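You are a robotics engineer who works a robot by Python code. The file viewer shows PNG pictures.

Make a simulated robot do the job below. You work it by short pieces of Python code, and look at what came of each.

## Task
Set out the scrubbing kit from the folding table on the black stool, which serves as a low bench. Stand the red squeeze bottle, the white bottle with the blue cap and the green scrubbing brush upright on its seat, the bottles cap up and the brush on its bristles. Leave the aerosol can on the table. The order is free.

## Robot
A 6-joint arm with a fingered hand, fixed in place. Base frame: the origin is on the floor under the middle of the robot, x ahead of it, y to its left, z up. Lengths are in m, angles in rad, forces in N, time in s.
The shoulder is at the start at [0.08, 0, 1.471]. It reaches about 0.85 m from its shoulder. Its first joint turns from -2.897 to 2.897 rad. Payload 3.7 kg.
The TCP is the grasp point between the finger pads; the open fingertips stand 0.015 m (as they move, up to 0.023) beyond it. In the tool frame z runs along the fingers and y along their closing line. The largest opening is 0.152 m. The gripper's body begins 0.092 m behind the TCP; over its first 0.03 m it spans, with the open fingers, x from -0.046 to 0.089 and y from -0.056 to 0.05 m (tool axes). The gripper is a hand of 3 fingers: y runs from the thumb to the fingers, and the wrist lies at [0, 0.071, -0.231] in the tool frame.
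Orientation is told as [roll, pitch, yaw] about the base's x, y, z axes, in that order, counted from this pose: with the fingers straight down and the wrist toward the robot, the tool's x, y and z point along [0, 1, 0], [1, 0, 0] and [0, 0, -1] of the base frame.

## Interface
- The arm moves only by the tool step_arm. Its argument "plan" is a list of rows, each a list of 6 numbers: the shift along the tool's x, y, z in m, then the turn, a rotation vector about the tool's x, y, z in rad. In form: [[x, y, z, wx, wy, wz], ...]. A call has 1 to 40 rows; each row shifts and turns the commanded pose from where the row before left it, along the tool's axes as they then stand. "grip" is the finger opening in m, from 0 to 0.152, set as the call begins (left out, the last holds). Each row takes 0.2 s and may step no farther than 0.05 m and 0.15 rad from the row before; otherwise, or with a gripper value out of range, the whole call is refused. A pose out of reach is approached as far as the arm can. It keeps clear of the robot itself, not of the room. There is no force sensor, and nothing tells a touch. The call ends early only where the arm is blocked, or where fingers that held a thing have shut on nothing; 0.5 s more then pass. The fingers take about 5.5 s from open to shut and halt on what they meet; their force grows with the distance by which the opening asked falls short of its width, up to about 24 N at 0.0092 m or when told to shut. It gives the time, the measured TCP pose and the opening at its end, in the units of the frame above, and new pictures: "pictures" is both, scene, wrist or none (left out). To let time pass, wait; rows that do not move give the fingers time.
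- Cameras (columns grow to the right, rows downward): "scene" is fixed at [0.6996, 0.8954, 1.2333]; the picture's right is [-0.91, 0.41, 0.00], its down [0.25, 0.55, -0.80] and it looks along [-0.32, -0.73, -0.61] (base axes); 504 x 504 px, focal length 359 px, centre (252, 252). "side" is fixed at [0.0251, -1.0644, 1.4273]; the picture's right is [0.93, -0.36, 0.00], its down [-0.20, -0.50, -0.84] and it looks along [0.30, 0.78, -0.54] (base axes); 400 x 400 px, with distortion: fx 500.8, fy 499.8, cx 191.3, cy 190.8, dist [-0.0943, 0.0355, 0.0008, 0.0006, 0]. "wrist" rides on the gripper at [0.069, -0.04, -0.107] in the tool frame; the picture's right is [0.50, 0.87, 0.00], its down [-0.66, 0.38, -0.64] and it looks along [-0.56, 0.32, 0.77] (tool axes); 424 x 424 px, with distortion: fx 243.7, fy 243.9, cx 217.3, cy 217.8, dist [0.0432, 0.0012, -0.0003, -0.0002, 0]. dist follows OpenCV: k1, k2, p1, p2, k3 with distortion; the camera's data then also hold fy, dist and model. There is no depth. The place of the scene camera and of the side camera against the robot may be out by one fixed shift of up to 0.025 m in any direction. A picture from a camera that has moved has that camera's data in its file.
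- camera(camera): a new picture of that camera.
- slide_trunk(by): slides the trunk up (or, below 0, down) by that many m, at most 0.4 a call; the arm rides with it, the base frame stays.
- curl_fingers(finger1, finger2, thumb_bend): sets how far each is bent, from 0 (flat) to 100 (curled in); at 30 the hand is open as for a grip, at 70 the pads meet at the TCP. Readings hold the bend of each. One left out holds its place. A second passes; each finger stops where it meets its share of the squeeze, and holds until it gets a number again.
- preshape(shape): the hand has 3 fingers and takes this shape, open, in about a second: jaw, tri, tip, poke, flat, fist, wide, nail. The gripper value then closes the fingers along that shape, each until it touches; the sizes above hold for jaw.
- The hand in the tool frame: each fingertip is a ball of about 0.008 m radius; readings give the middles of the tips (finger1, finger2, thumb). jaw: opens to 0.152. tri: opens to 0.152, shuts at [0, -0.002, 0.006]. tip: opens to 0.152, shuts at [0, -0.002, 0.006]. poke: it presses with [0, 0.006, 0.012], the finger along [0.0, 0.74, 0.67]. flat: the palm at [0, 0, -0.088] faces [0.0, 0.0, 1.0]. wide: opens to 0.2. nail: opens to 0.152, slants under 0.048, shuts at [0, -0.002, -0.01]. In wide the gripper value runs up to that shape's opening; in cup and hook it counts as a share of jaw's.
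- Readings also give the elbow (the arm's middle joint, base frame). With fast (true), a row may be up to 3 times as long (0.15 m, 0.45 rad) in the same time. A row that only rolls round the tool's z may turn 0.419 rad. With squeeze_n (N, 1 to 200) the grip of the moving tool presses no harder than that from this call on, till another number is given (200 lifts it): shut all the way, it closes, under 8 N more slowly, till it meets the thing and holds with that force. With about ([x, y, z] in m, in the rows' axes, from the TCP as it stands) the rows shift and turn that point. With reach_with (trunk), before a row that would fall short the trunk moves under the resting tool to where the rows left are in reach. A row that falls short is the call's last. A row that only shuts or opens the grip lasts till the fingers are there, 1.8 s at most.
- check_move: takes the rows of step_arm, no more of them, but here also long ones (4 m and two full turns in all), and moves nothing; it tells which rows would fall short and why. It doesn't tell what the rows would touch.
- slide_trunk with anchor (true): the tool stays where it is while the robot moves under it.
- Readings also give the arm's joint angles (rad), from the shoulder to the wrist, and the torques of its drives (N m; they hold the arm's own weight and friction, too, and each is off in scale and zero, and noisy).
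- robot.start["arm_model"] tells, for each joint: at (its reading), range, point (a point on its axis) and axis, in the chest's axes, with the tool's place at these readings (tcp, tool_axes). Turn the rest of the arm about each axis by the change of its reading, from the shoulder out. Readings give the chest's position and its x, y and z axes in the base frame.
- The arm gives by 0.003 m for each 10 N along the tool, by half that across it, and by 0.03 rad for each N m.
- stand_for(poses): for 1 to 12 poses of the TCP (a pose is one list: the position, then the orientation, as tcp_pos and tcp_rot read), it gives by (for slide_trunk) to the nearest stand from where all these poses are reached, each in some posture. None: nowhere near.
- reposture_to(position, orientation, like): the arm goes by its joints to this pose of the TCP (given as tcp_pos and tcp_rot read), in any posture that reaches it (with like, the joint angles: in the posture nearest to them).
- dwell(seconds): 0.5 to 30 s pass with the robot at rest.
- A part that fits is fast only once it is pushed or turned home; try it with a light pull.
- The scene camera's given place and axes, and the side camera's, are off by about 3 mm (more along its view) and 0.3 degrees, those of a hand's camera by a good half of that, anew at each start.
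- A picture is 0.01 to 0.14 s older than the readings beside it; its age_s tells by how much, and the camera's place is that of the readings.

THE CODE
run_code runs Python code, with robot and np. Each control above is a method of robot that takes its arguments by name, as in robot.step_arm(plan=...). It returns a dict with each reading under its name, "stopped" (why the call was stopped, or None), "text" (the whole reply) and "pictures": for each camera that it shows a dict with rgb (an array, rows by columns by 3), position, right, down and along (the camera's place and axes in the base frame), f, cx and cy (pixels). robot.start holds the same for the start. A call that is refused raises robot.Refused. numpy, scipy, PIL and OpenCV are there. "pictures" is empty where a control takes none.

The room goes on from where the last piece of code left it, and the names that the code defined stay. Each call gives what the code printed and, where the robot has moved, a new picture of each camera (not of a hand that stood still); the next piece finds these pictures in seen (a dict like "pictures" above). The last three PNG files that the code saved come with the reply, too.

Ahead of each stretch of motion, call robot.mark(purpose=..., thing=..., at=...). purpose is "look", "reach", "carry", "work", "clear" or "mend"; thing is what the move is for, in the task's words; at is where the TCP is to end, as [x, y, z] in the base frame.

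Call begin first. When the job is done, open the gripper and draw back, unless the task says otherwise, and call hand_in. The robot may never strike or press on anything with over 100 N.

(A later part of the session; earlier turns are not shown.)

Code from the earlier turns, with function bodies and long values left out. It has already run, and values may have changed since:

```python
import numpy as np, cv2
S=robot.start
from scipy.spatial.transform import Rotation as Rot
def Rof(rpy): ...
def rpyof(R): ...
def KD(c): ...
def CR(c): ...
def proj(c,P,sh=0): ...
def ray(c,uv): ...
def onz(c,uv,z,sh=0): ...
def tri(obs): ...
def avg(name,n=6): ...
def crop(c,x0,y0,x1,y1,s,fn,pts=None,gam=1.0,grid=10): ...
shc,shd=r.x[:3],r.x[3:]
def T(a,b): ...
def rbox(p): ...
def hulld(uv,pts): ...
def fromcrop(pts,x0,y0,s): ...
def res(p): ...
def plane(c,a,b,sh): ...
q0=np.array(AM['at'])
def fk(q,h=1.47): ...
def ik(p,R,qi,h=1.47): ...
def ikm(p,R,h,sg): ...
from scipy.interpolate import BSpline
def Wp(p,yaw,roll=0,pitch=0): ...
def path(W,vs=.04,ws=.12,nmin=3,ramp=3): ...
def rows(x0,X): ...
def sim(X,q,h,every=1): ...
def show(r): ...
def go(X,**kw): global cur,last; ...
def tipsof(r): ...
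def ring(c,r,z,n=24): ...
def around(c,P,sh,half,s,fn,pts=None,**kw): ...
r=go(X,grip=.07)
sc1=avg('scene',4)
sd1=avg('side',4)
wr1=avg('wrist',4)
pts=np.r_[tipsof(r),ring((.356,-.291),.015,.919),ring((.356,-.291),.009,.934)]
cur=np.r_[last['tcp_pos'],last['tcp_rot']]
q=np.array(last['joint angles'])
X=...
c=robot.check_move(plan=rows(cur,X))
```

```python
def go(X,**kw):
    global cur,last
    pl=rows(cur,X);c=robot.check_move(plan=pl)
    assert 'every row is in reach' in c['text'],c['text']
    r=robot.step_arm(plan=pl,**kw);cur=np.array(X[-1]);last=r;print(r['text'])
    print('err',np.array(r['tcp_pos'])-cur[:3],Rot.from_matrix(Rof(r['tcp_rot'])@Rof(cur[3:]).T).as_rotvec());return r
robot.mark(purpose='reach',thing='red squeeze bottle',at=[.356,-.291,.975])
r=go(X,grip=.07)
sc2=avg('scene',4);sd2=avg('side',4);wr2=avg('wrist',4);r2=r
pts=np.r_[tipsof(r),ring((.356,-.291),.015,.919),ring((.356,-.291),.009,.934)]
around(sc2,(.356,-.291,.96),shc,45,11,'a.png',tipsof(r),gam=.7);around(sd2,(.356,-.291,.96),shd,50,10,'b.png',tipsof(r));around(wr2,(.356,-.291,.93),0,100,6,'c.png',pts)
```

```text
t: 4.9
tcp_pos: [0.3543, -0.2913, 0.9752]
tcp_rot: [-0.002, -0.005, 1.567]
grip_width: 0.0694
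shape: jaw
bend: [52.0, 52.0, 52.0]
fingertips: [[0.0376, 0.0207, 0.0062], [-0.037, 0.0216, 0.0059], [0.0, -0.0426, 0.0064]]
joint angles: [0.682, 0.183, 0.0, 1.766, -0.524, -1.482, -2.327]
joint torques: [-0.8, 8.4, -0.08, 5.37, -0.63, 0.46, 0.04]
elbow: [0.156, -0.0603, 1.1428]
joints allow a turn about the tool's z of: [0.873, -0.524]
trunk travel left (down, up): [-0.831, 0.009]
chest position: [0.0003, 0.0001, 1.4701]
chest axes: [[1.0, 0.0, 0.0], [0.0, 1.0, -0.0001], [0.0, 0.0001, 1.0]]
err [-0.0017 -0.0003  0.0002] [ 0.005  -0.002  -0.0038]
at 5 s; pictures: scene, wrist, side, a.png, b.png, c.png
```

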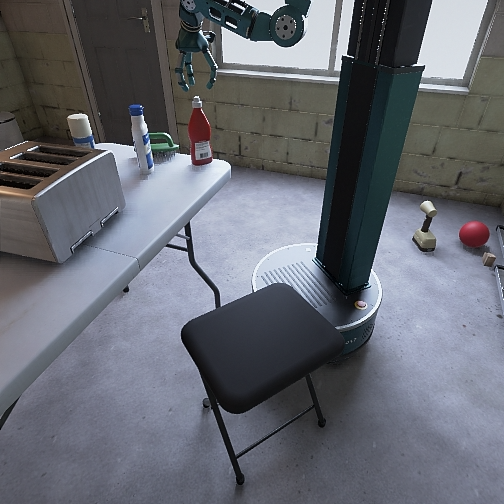

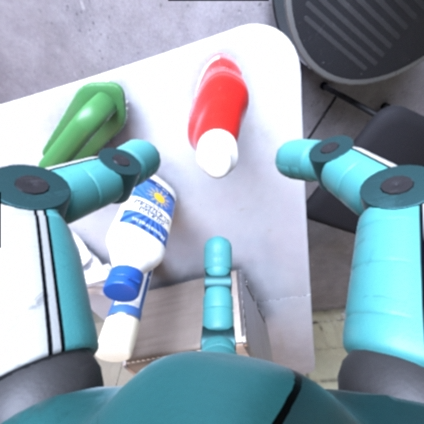

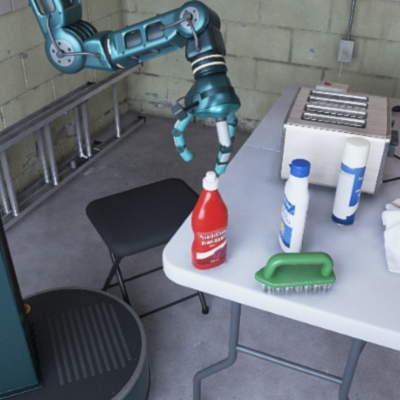

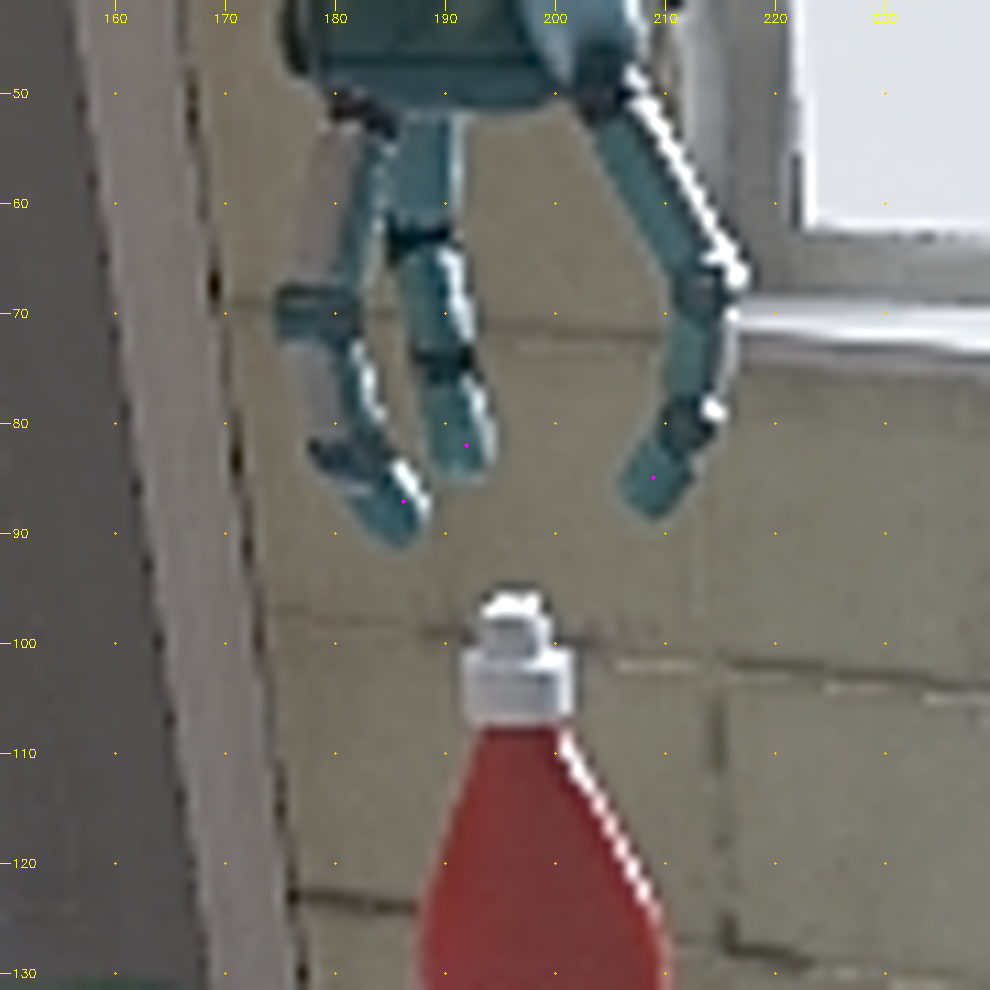

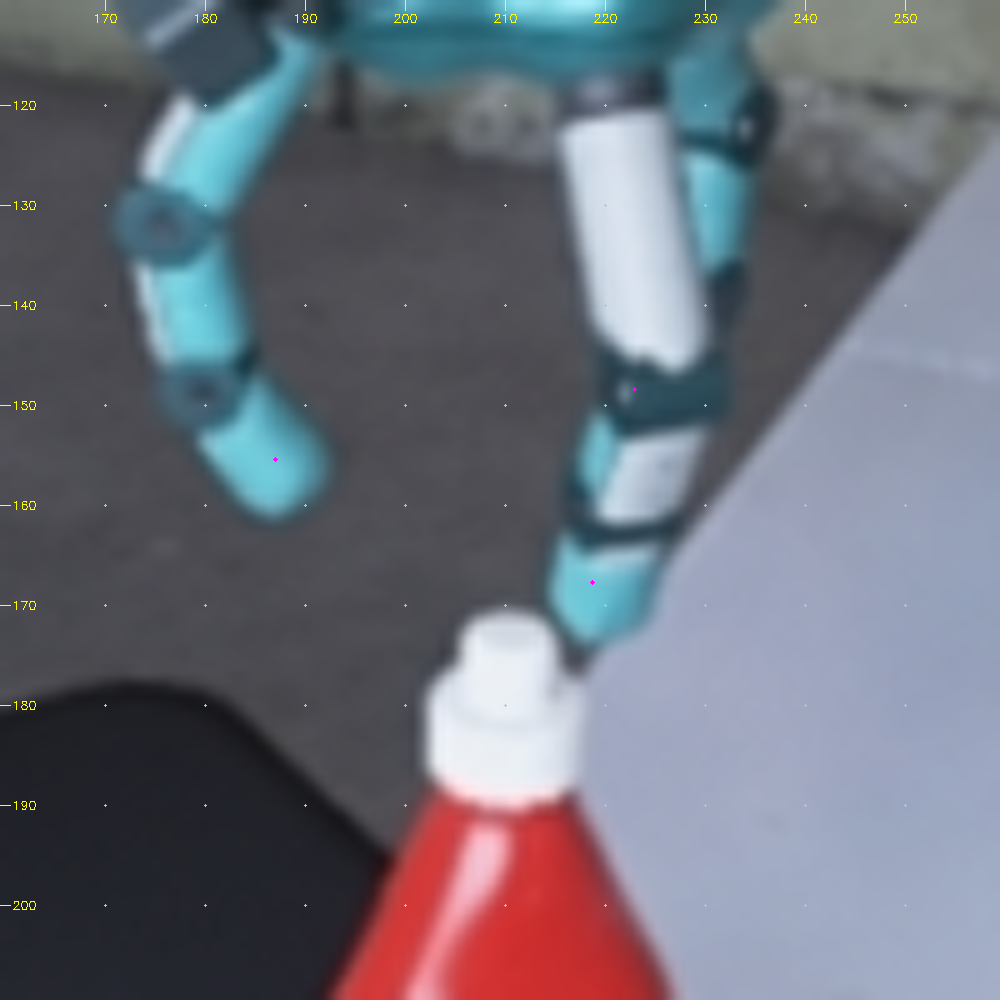

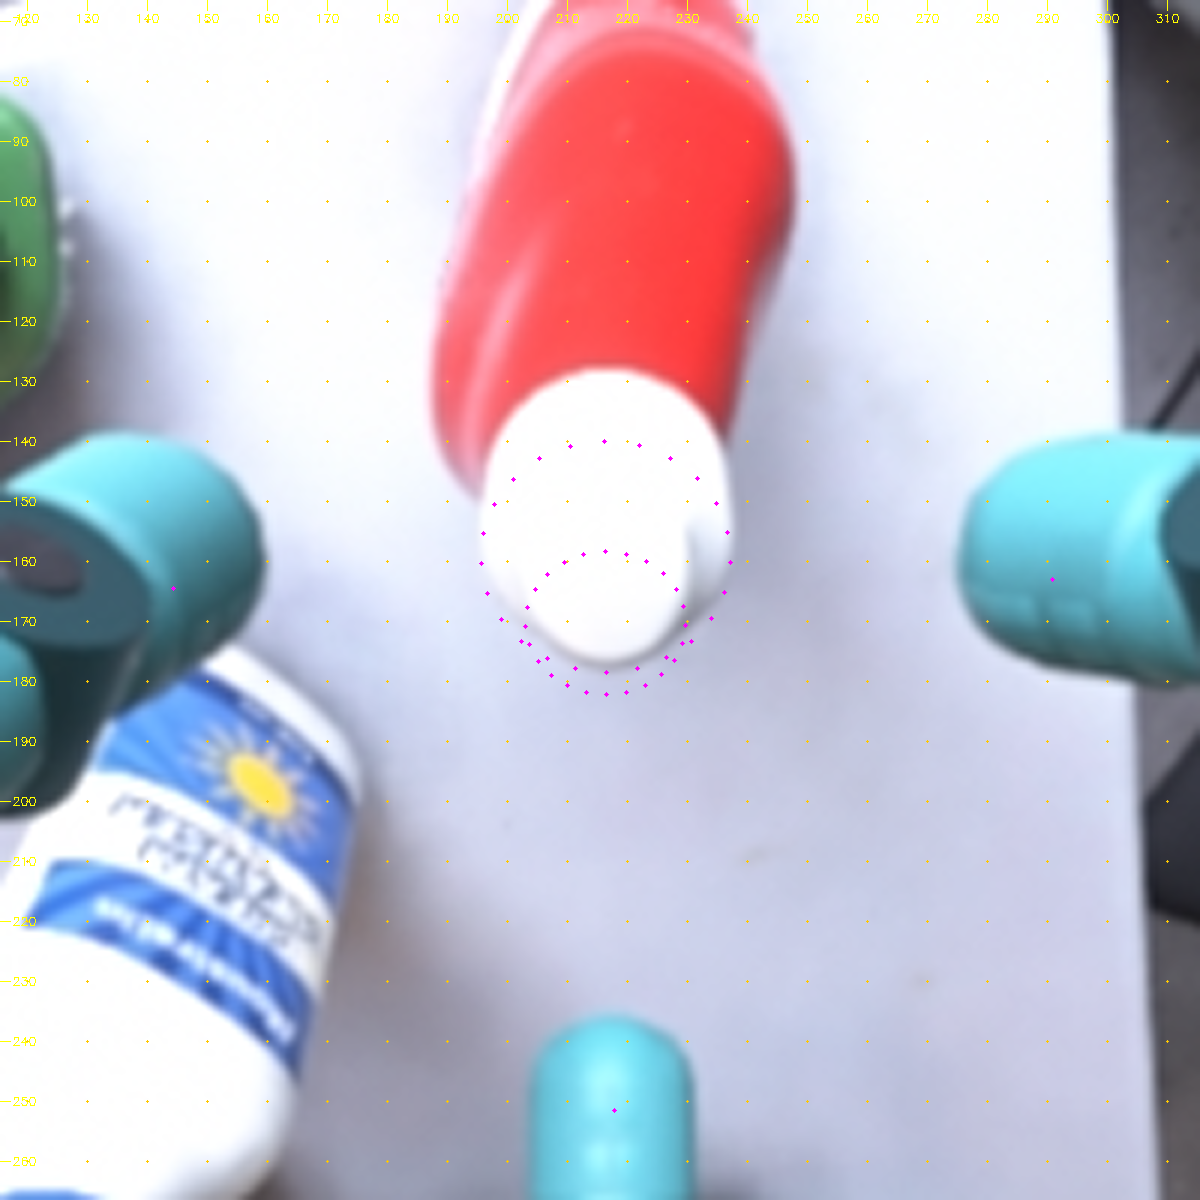

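```python
cur=np.r_[last['tcp_pos'],last['tcp_rot']]
G=Wp((.3555,-.2915,.916),90)
robot.mark(purpose='reach',thing='red squeeze bottle',at=list(G[:3]))
r=go(path([cur,G],vs=.022,ramp=2),grip=.048)
sc3=avg('scene',3);sd3=avg('side',3);wr3=avg('wrist',3);r3=r
pts=np.r_[tipsof(r),ring(G,.015,.919),ring(G,.009,.934)]
around(sc3,(.356,-.291,.93),shc,40,12,'a.png',tipsof(r),gam=.7);around(sd3,(.356,-.291,.93),shd,45,11,'b.png',tipsof(r));around(wr3,(.356,-.291,.92),0,90,6,'c.png',pts)
```

```text
t: 6.3
tcp_pos: [0.3565, -0.2918, 0.915]
tcp_rot: [-0.004, 0.007, 1.576]
grip_width: 0.0475
shape: jaw
bend: [58.0, 58.0, 57.0]
fingertips: [[0.0276, 0.0166, 0.0059], [-0.0275, 0.0158, 0.0064], [0.0001, -0.0323, 0.0061]]
joint angles: [0.674, 0.159, 0.0, 1.564, -0.553, -1.276, -2.206]
joint torques: [-0.5, 8.62, -0.1, 5.46, -0.64, 0.35, 0.03]
elbow: [0.1493, -0.0568, 1.1418]
joints allow a turn about the tool's z of: [1.396, -0.524]
trunk travel left (down, up): [-0.831, 0.009]
chest position: [0.0002, 0.0001, 1.4701]
chest axes: [[1.0, 0.0, 0.0001], [0.0, 1.0, -0.0001], [-0.0001, 0.0001, 1.0]]
err [ 0.001  -0.0003 -0.001 ] [-0.007  -0.004   0.0052]
at 6 s; pictures: scene, wrist, side, a.png, b.png, c.png
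```

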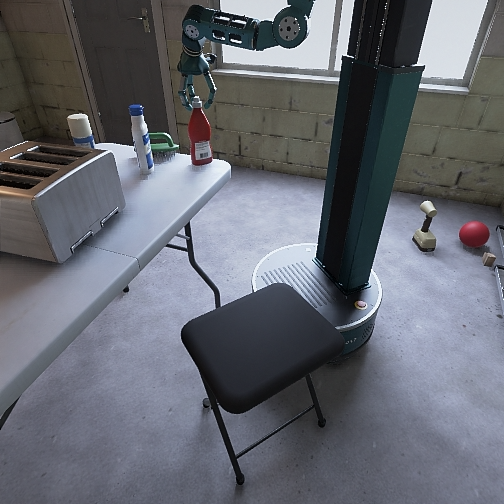

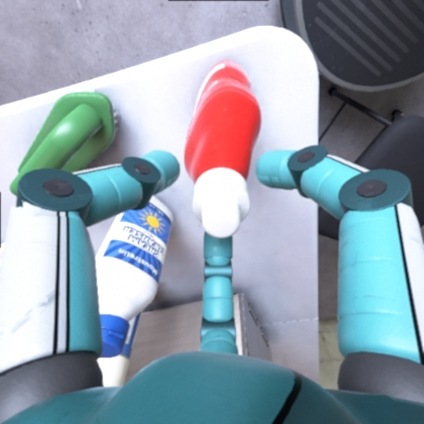

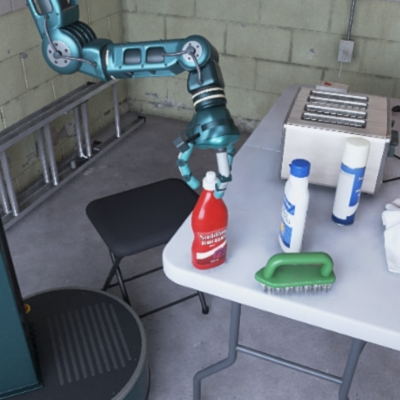

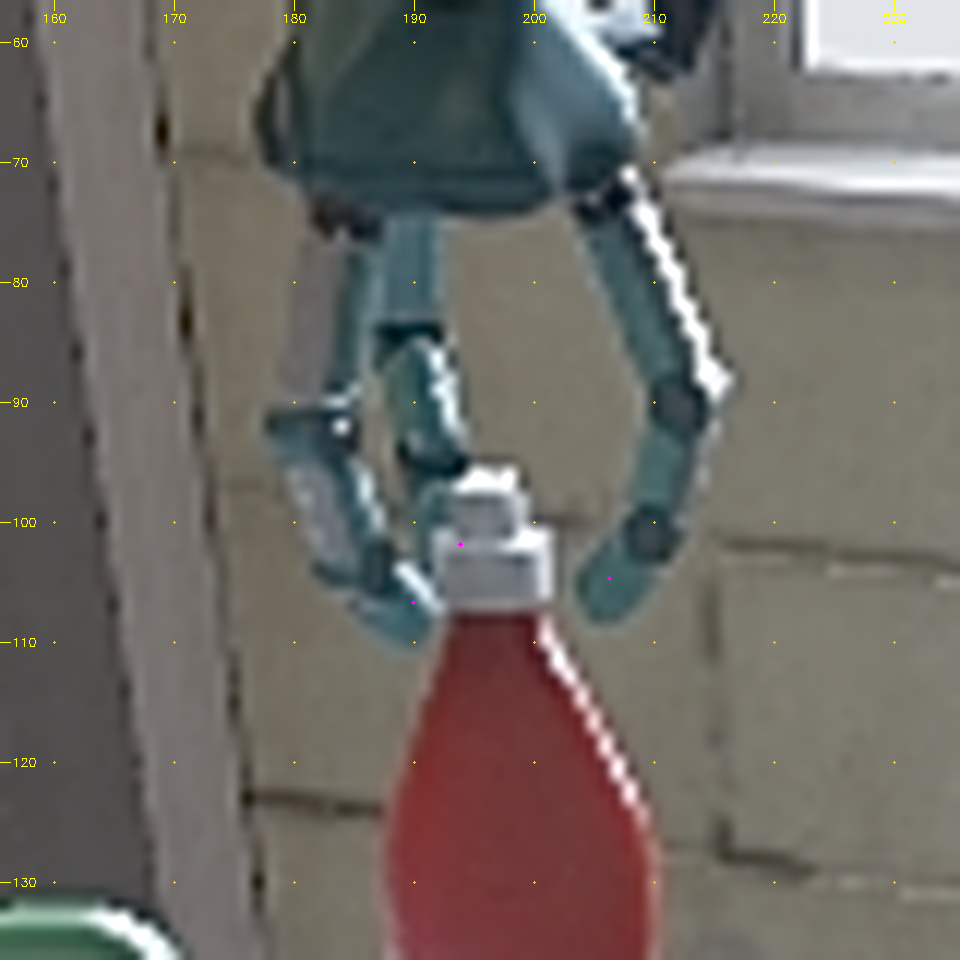

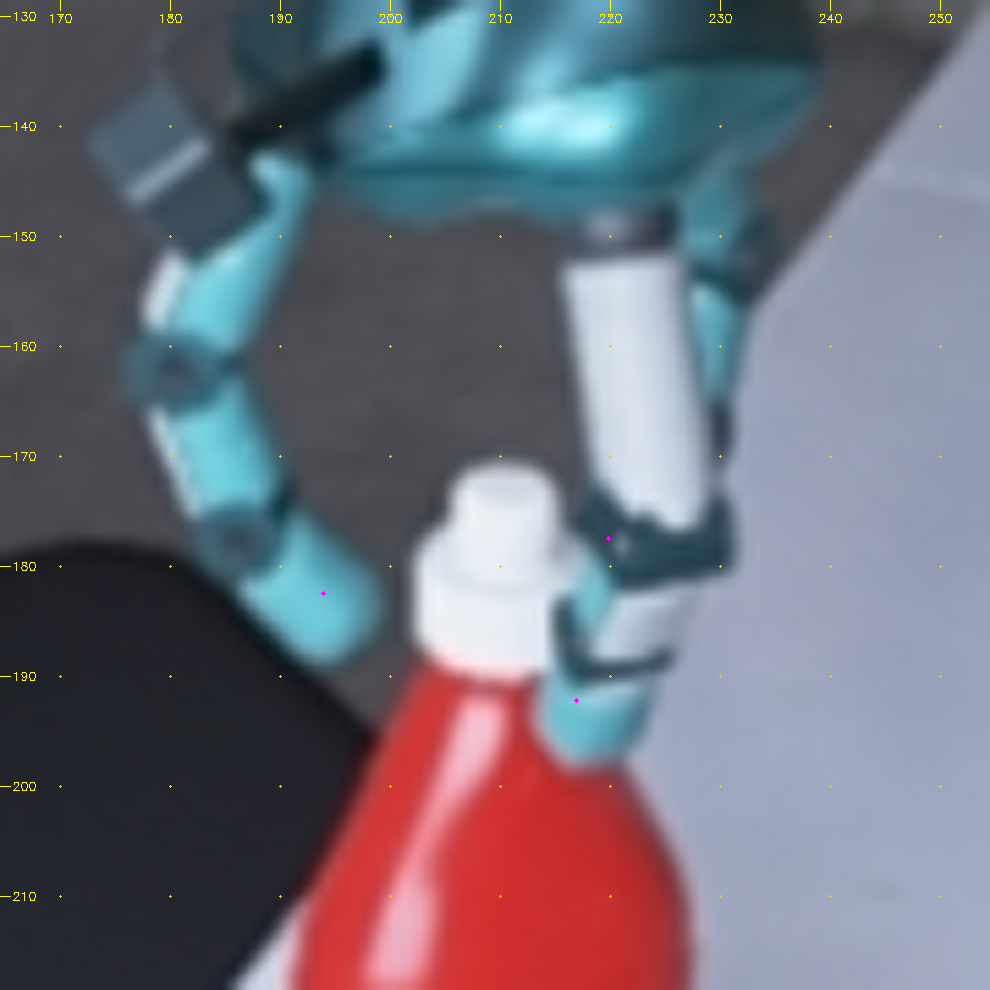

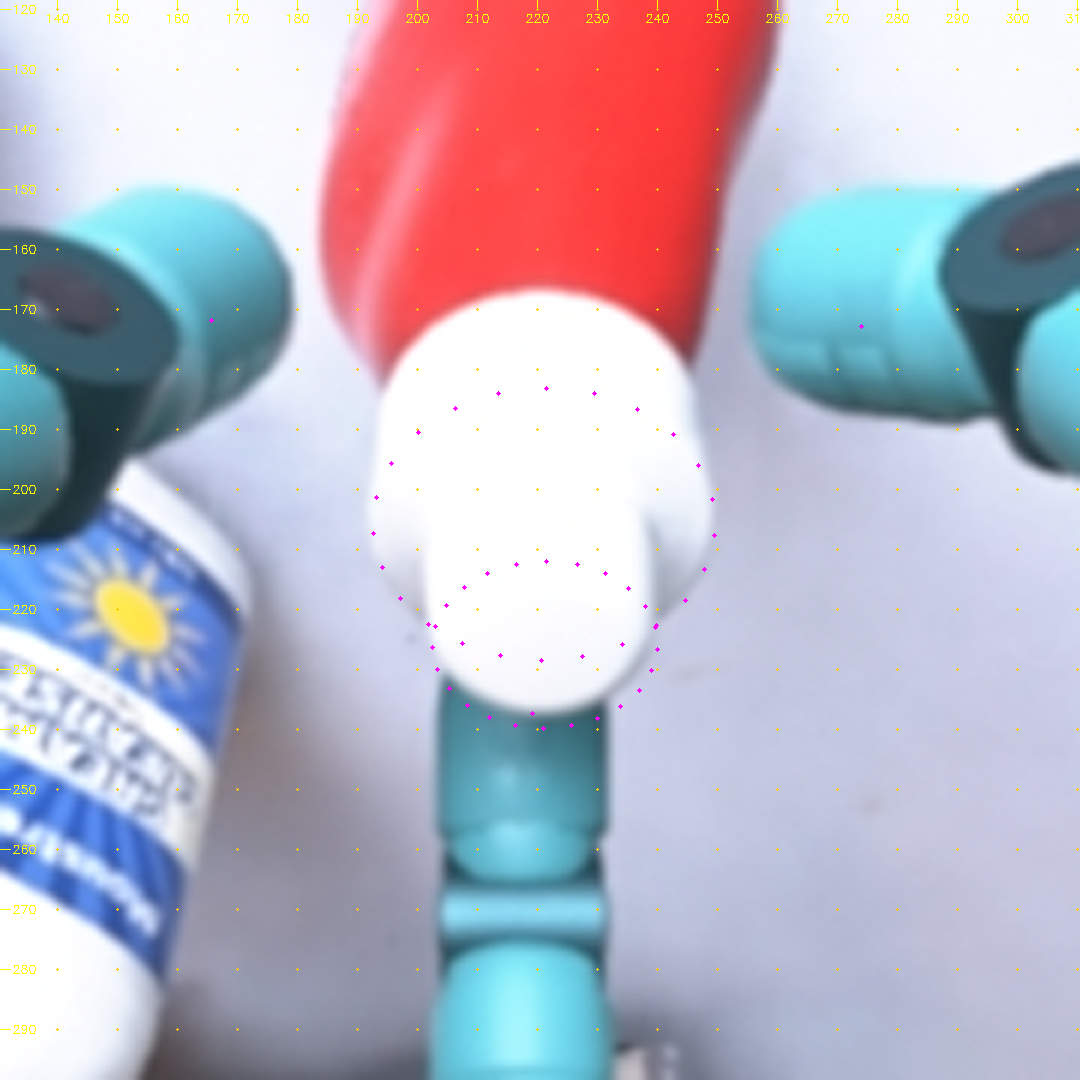

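```python
r=go(np.array([cur]),grip=0.0)
sc4=avg('scene',3);sd4=avg('side',3);wr4=avg('wrist',3);r4=r
c=robot.camera(camera='wrist');print(c['text'])
around(sc4,(.356,-.291,.85),shc,50,10,'a.png',tipsof(r),gam=.7);around(sd4,(.356,-.291,.85),shd,70,7,'b.png',tipsof(r));around(wr4,(.356,-.291,.87),0,120,4,'c.png',tipsof(r),grid=20)
```

```text
t: 8.4
tcp_pos: [0.356, -0.292, 0.9133]
tcp_rot: [-0.006, 0.007, 1.575]
grip_width: 0.0123
shape: jaw
bend: [68.0, 68.0, 68.0]
fingertips: [[0.012, 0.007, 0.0049], [-0.0112, 0.0063, 0.004], [0.0004, -0.0092, 0.0035]]
joint angles: [0.675, 0.157, 0.0, 1.562, -0.553, -1.274, -2.204]
joint torques: [-0.36, 8.32, -0.11, 5.77, -0.6, 0.34, -0.02]
elbow: [0.1487, -0.0542, 1.1388]
joints allow a turn about the tool's z of: [1.396, -0.524]
trunk travel left (down, up): [-0.831, 0.009]
chest position: [0.0003, -0.0002, 1.47]
chest axes: [[1.0, 0.0, 0.0], [0.0, 1.0, 0.0002], [0.0, -0.0002, 1.0]]
err [ 0.0005 -0.0005 -0.0027] [-0.007  -0.006   0.0042]
taken
at 14 s; pictures: scene, wrist, side, a.png, b.png, c.png
```

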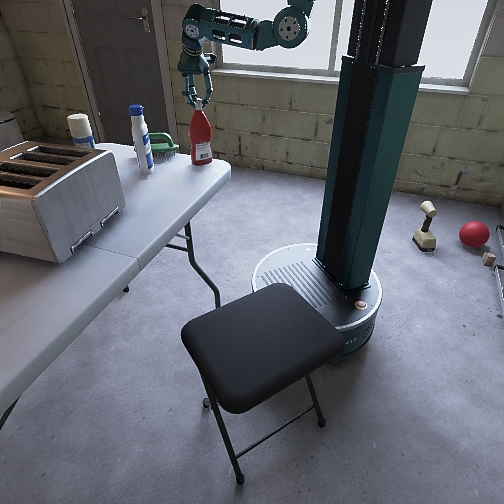

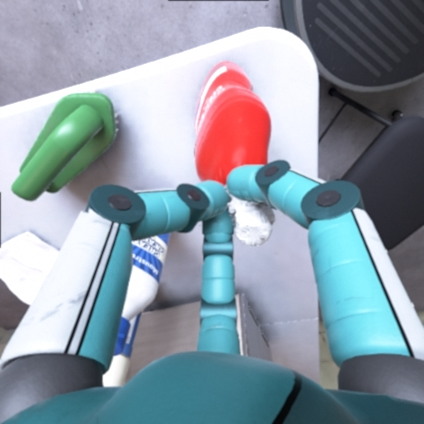

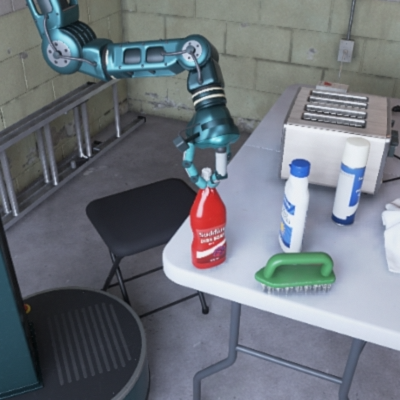

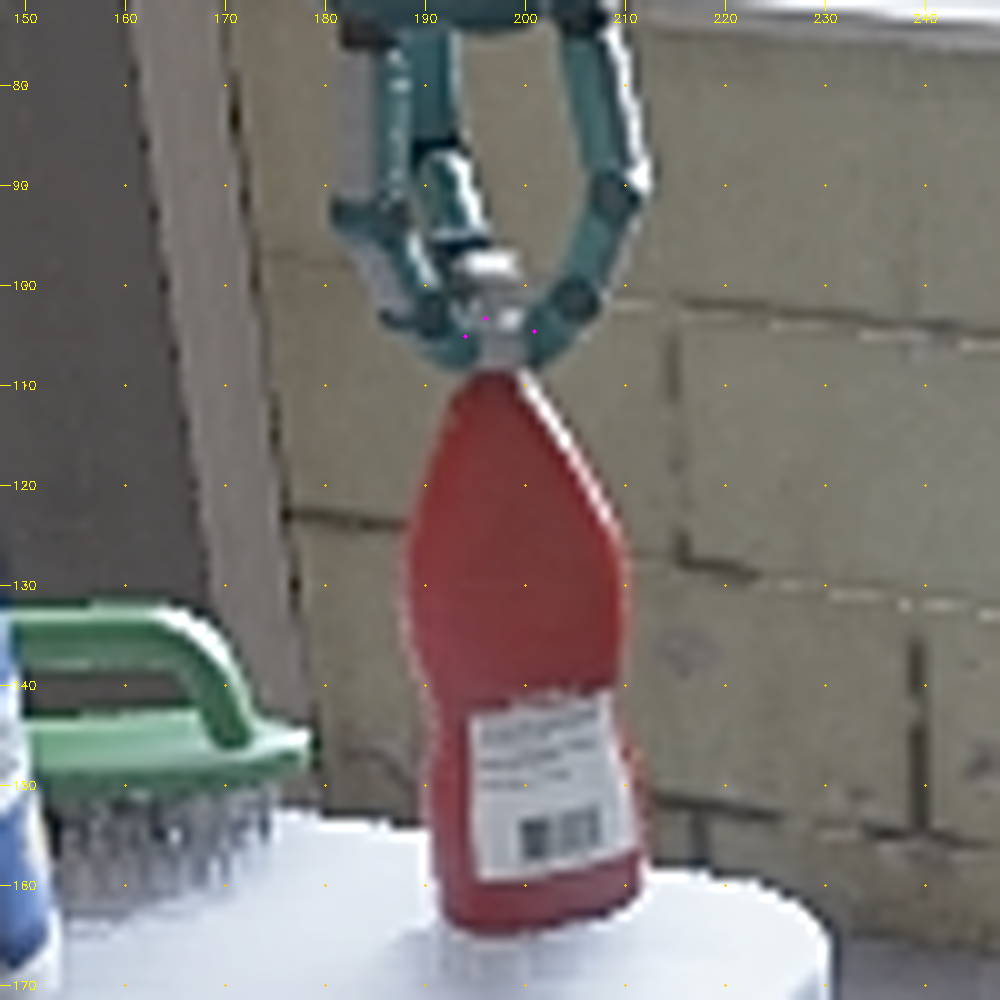

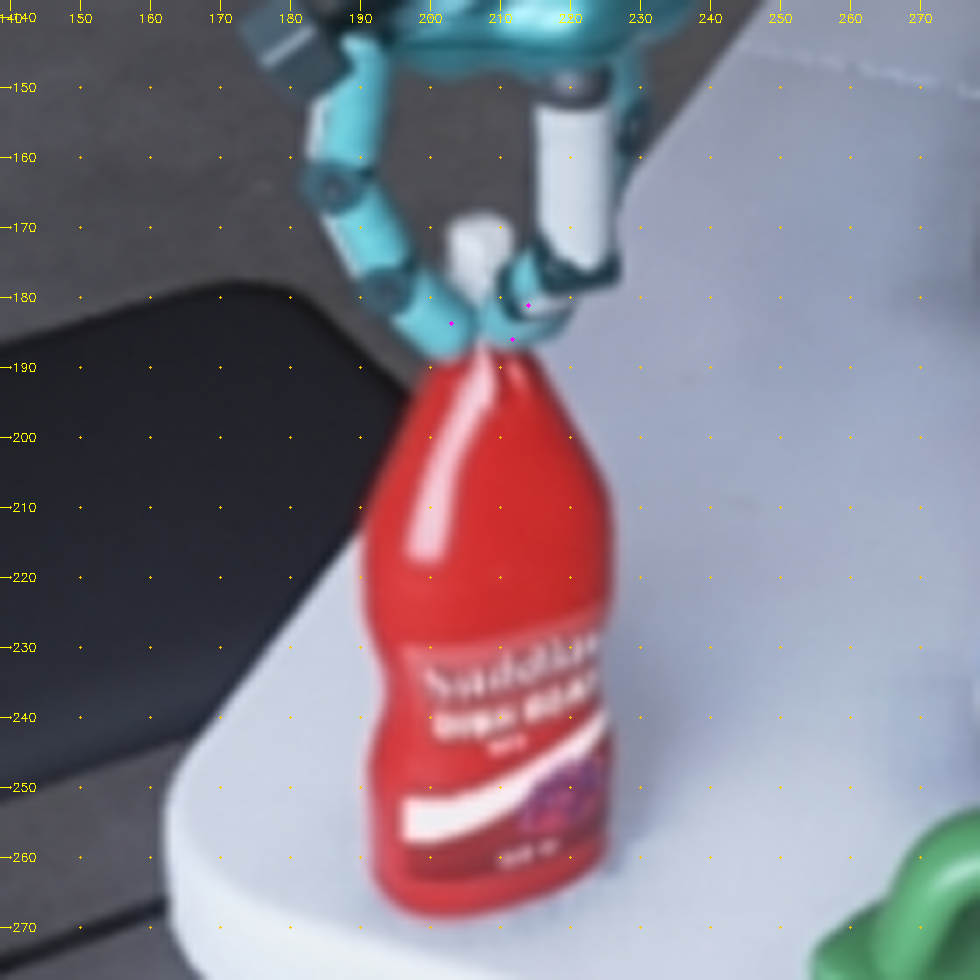

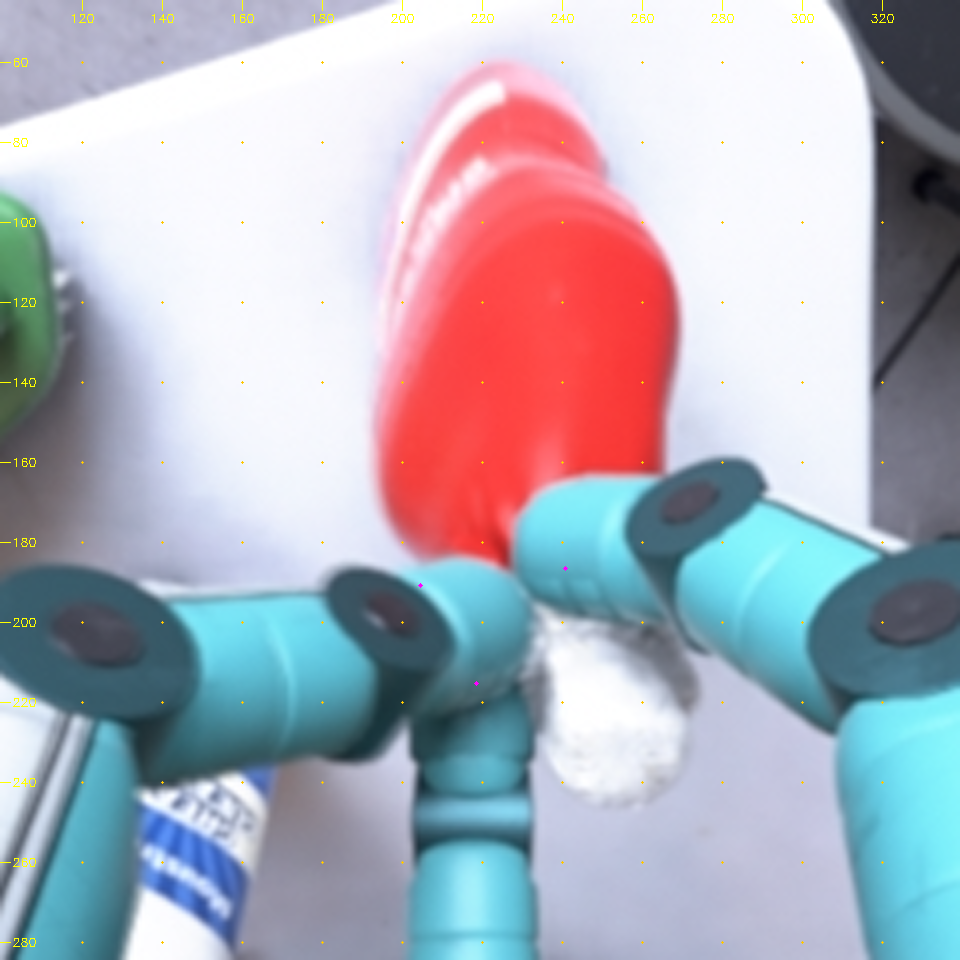

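```python
r=robot.dwell(seconds=.5);print(r['text']);r5=r
sc5=avg('scene',1);sd5=avg('side',1);wr5=avg('wrist',1)
around(sc5,(.356,-.291,.85),shc,50,10,'a.png',tipsof(r),gam=.7);around(sd5,(.356,-.291,.85),shd,70,7,'b.png',tipsof(r));around(wr5,(.356,-.291,.87),0,120,4,'c.png',tipsof(r),grid=20)
```

```text
t: 17.6
tcp_pos: [0.356, -0.2915, 0.9125]
tcp_rot: [-0.004, 0.007, 1.575]
grip_width: 0.0005
shape: jaw
bend: [71.0, 70.0, 70.0]
fingertips: [[0.008, 0.0045, 0.0035], [-0.0082, 0.0051, 0.0035], [-0.0003, -0.0015, 0.0049]]
joint angles: [0.675, 0.157, 0.0, 1.564, -0.553, -1.276, -2.206]
joint torques: [-0.46, 8.3, -0.1, 5.36, -0.52, 0.28, 0.0]
elbow: [0.1487, -0.0542, 1.1388]
trunk travel left (down, up): [-0.831, 0.009]
chest position: [0.0004, -0.0002, 1.47]
chest axes: [[1.0, 0.0, -0.0001], [0.0, 1.0, 0.0001], [0.0001, -0.0001, 1.0]]
at 18 s; pictures: scene, wrist, side, a.png, b.png, c.png
```

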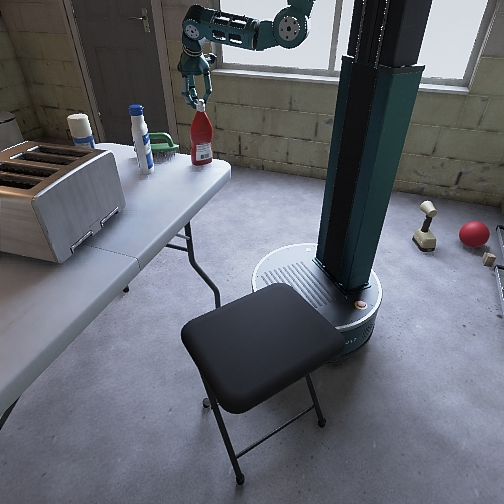

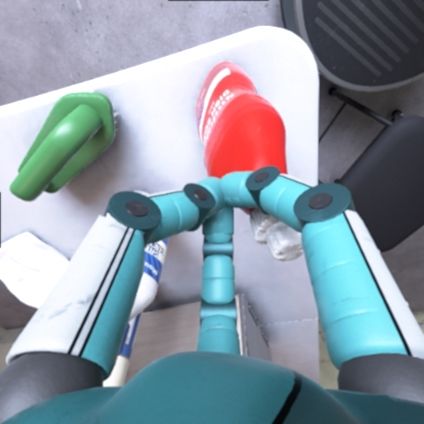

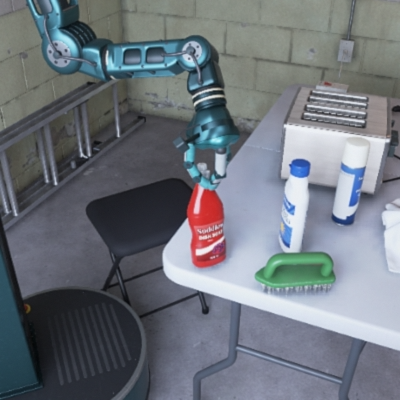

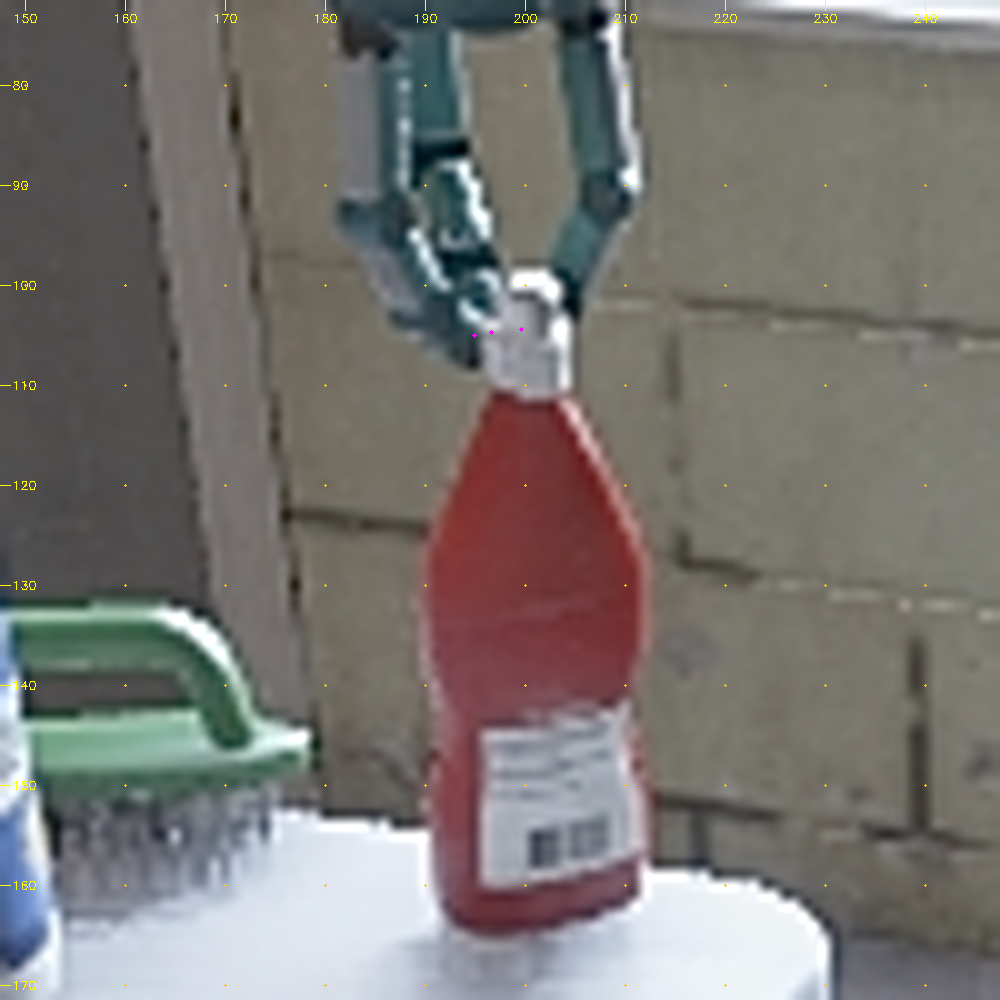

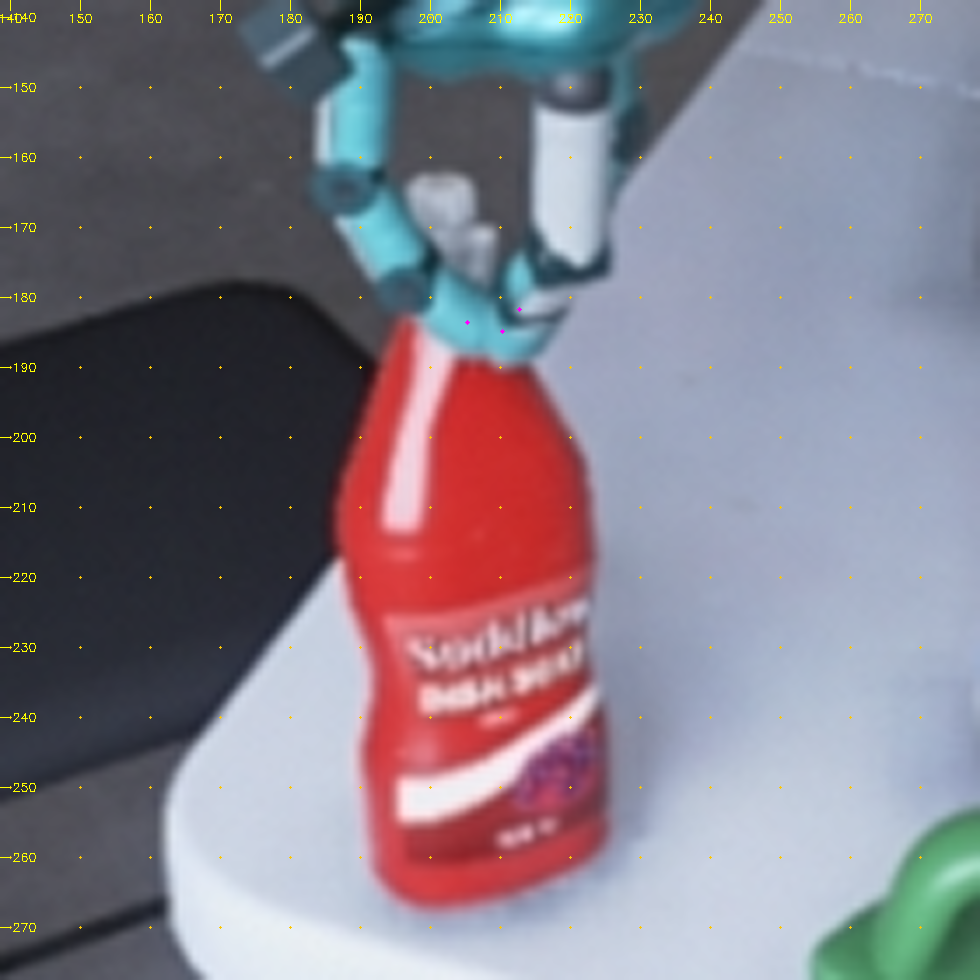

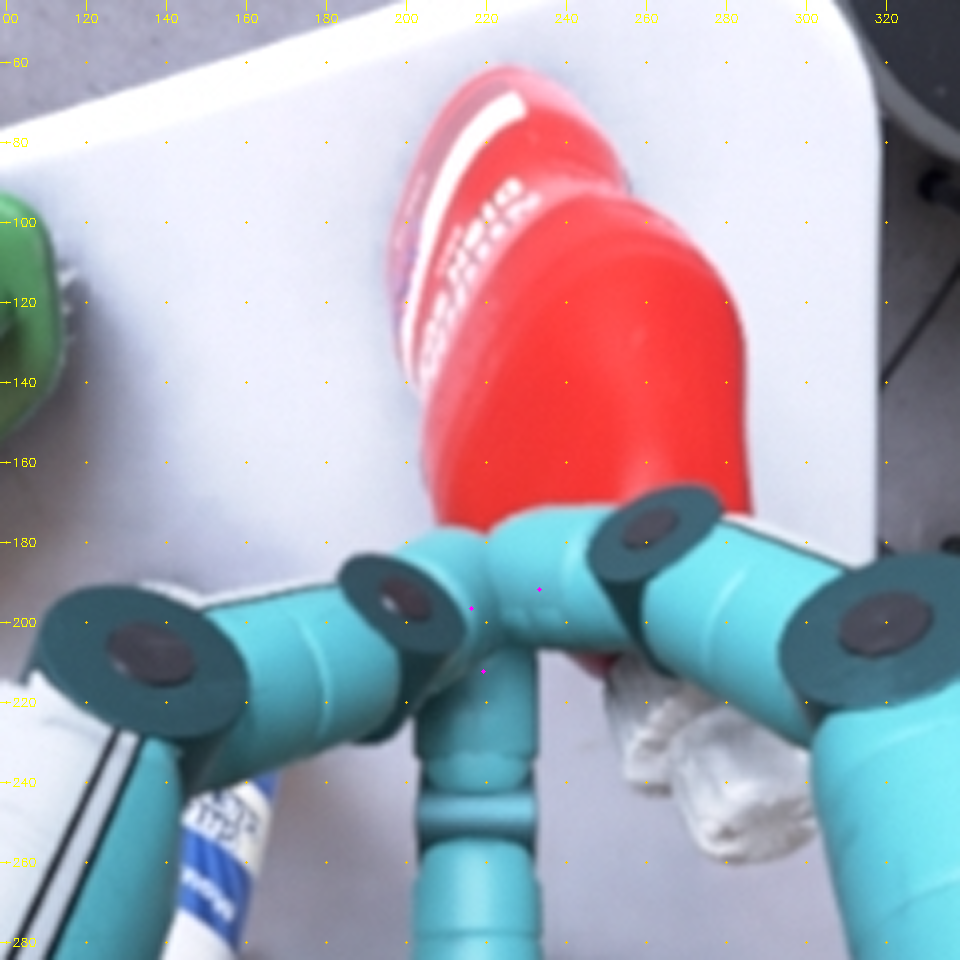

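```python
print(tri([(sc5,(200.0,99.6),shc),(sd5,(201.5,163.8),shd),(wr5,(286,247),0)]))
print(tri([(sc5,(200.0,99.6),shc),(sd5,(201.5,163.8),shd)]))
print(tipsof(r5))
wr6=avg('wrist',4);sd6=avg('side',4);sc6=avg('scene',4)
print(np.abs(wr6['rgb'].astype(float)-wr5['rgb'])[60:270,190:310].mean())
crop(wr6,230,190,320,280,10,'a.png');crop(sc6,180,85,220,125,20,'b.png');crop(sd6,180,235,240,280,16,'c.png')
```

```text
(array([ 0.3534, -0.253 ,  0.9324]), [array([0.5, 0.1]), array([-0.1,  0.7]), array([-2. ,  4.4])])
(array([ 0.3549, -0.2516,  0.933 ]), [array([0.2, 0. ]), array([ 0.3, -0. ])])
[[ 0.348  -0.2871  0.9089]
 [ 0.3642 -0.2864  0.909 ]
 [ 0.3563 -0.293   0.9076]]
6.523267195767196
at 18 s; pictures: a.png, b.png, c.png
```

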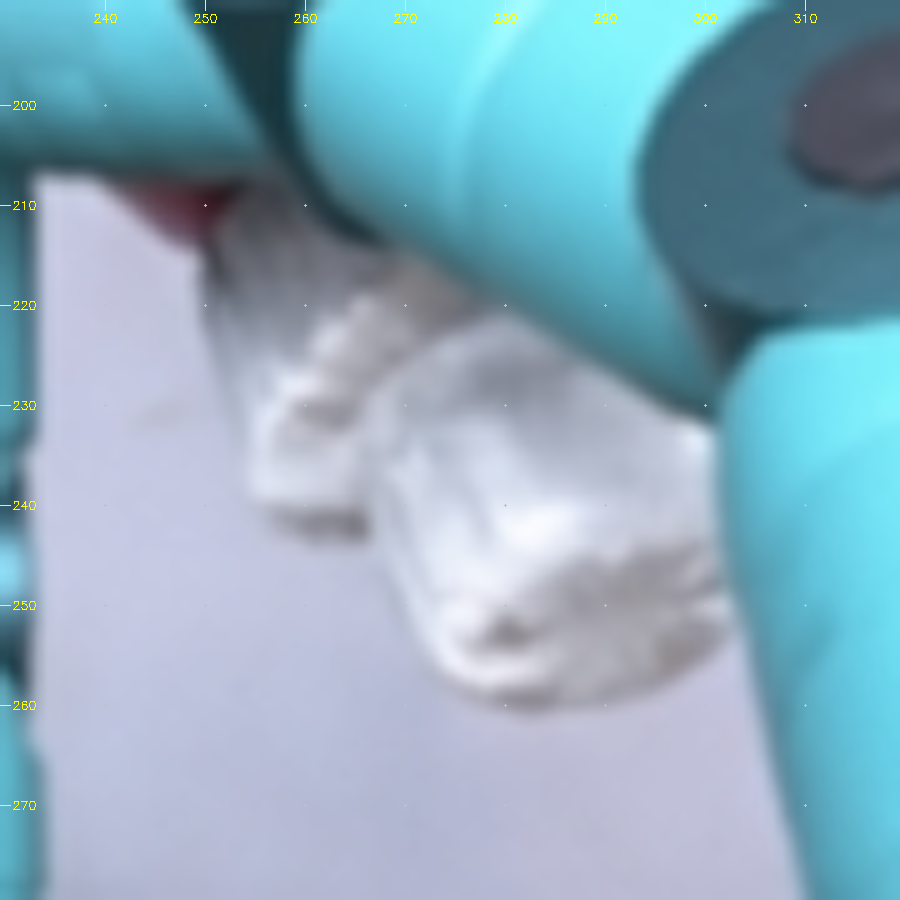

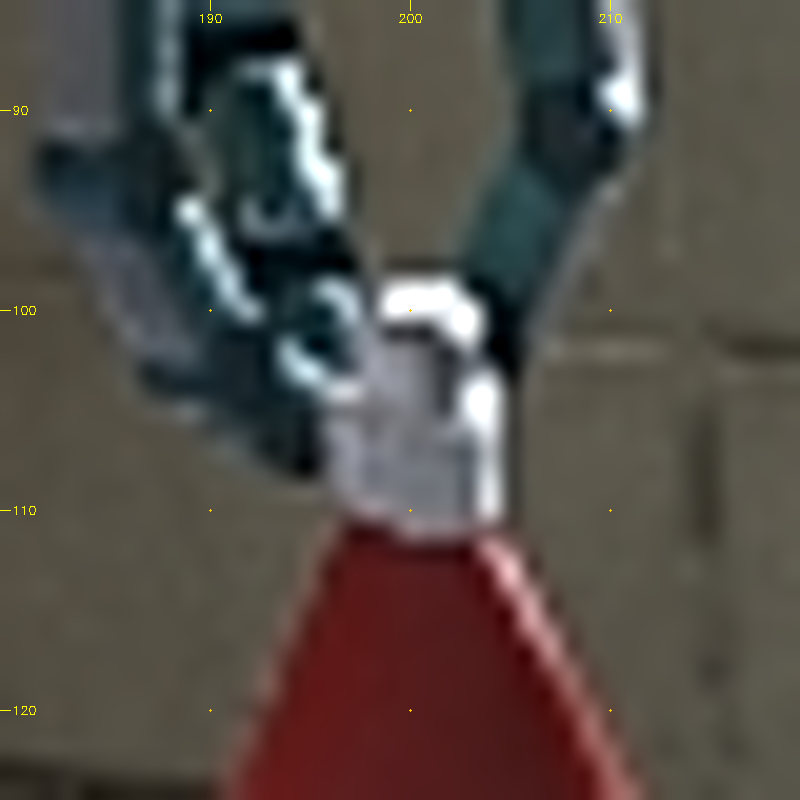

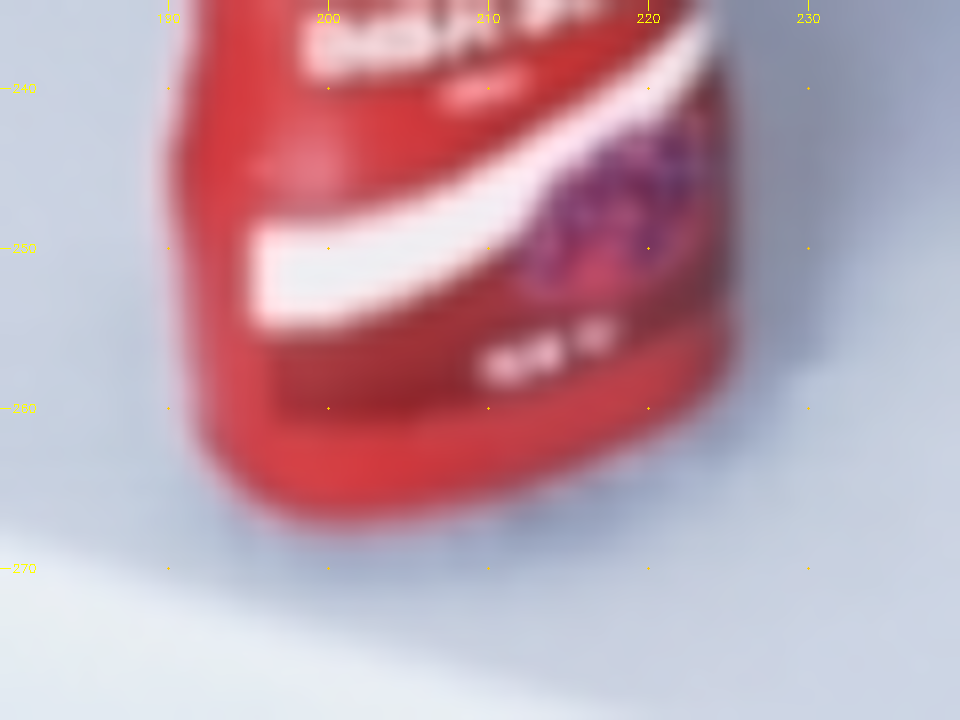

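```python
cur=np.r_[r5['tcp_pos'],r5['tcp_rot']]
G=Wp((.358,-.326,.914),90)
robot.mark(purpose='mend',thing='red squeeze bottle',at=list(G[:3]))
r=go(path([cur,G],vs=.005,ramp=2))
def look(P,r,n=2,pts=None,hw=(50,70,130)):
    global sc,sd,wr
    sc=avg('scene',n);sd=avg('side',n);wr=avg('wrist',n)
    pp=tipsof(r) if pts is None else np.r_[tipsof(r),pts]
    around(sc,P,shc,hw[0],500//hw[0],'a.png',pp,gam=.7);around(sd,P,shd,hw[1],500//hw[1],'b.png',pp,gam=.8);around(wr,P,0,hw[2],520//hw[2],'c.png',pp,grid=20)
look((.356,-.291,.85),r)
```

```text
t: 18.1
tcp_pos: [0.3565, -0.2927, 0.914]
tcp_rot: [-0.004, 0.007, 1.575]
grip_width: 0.0005
shape: jaw
bend: [71.0, 70.0, 70.0]
fingertips: [[0.008, 0.0045, 0.0035], [-0.0082, 0.0051, 0.0035], [-0.0003, -0.0015, 0.0049]]
joint angles: [0.677, 0.161, 0.0, 1.559, -0.553, -1.274, -2.208]
joint torques: [-0.16, 8.54, -0.14, 5.11, -0.43, 0.3, -0.04]
elbow: [0.1528, -0.0596, 1.1417]
joints allow a turn about the tool's z of: [1.396, -0.524]
trunk travel left (down, up): [-0.831, 0.009]
chest position: [0.0003, -0.0001, 1.47]
chest axes: [[1.0, 0.0, 0.0], [0.0, 1.0, 0.0001], [0.0, -0.0001, 1.0]]
stopped in row 1: the held thing left the tool; the commanded pose is now the measured one
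err [-0.0015  0.0333  0.    ] [-0.007  -0.004   0.0042]
at 18 s; pictures: scene, wrist, side, a.png, b.png, c.png
```

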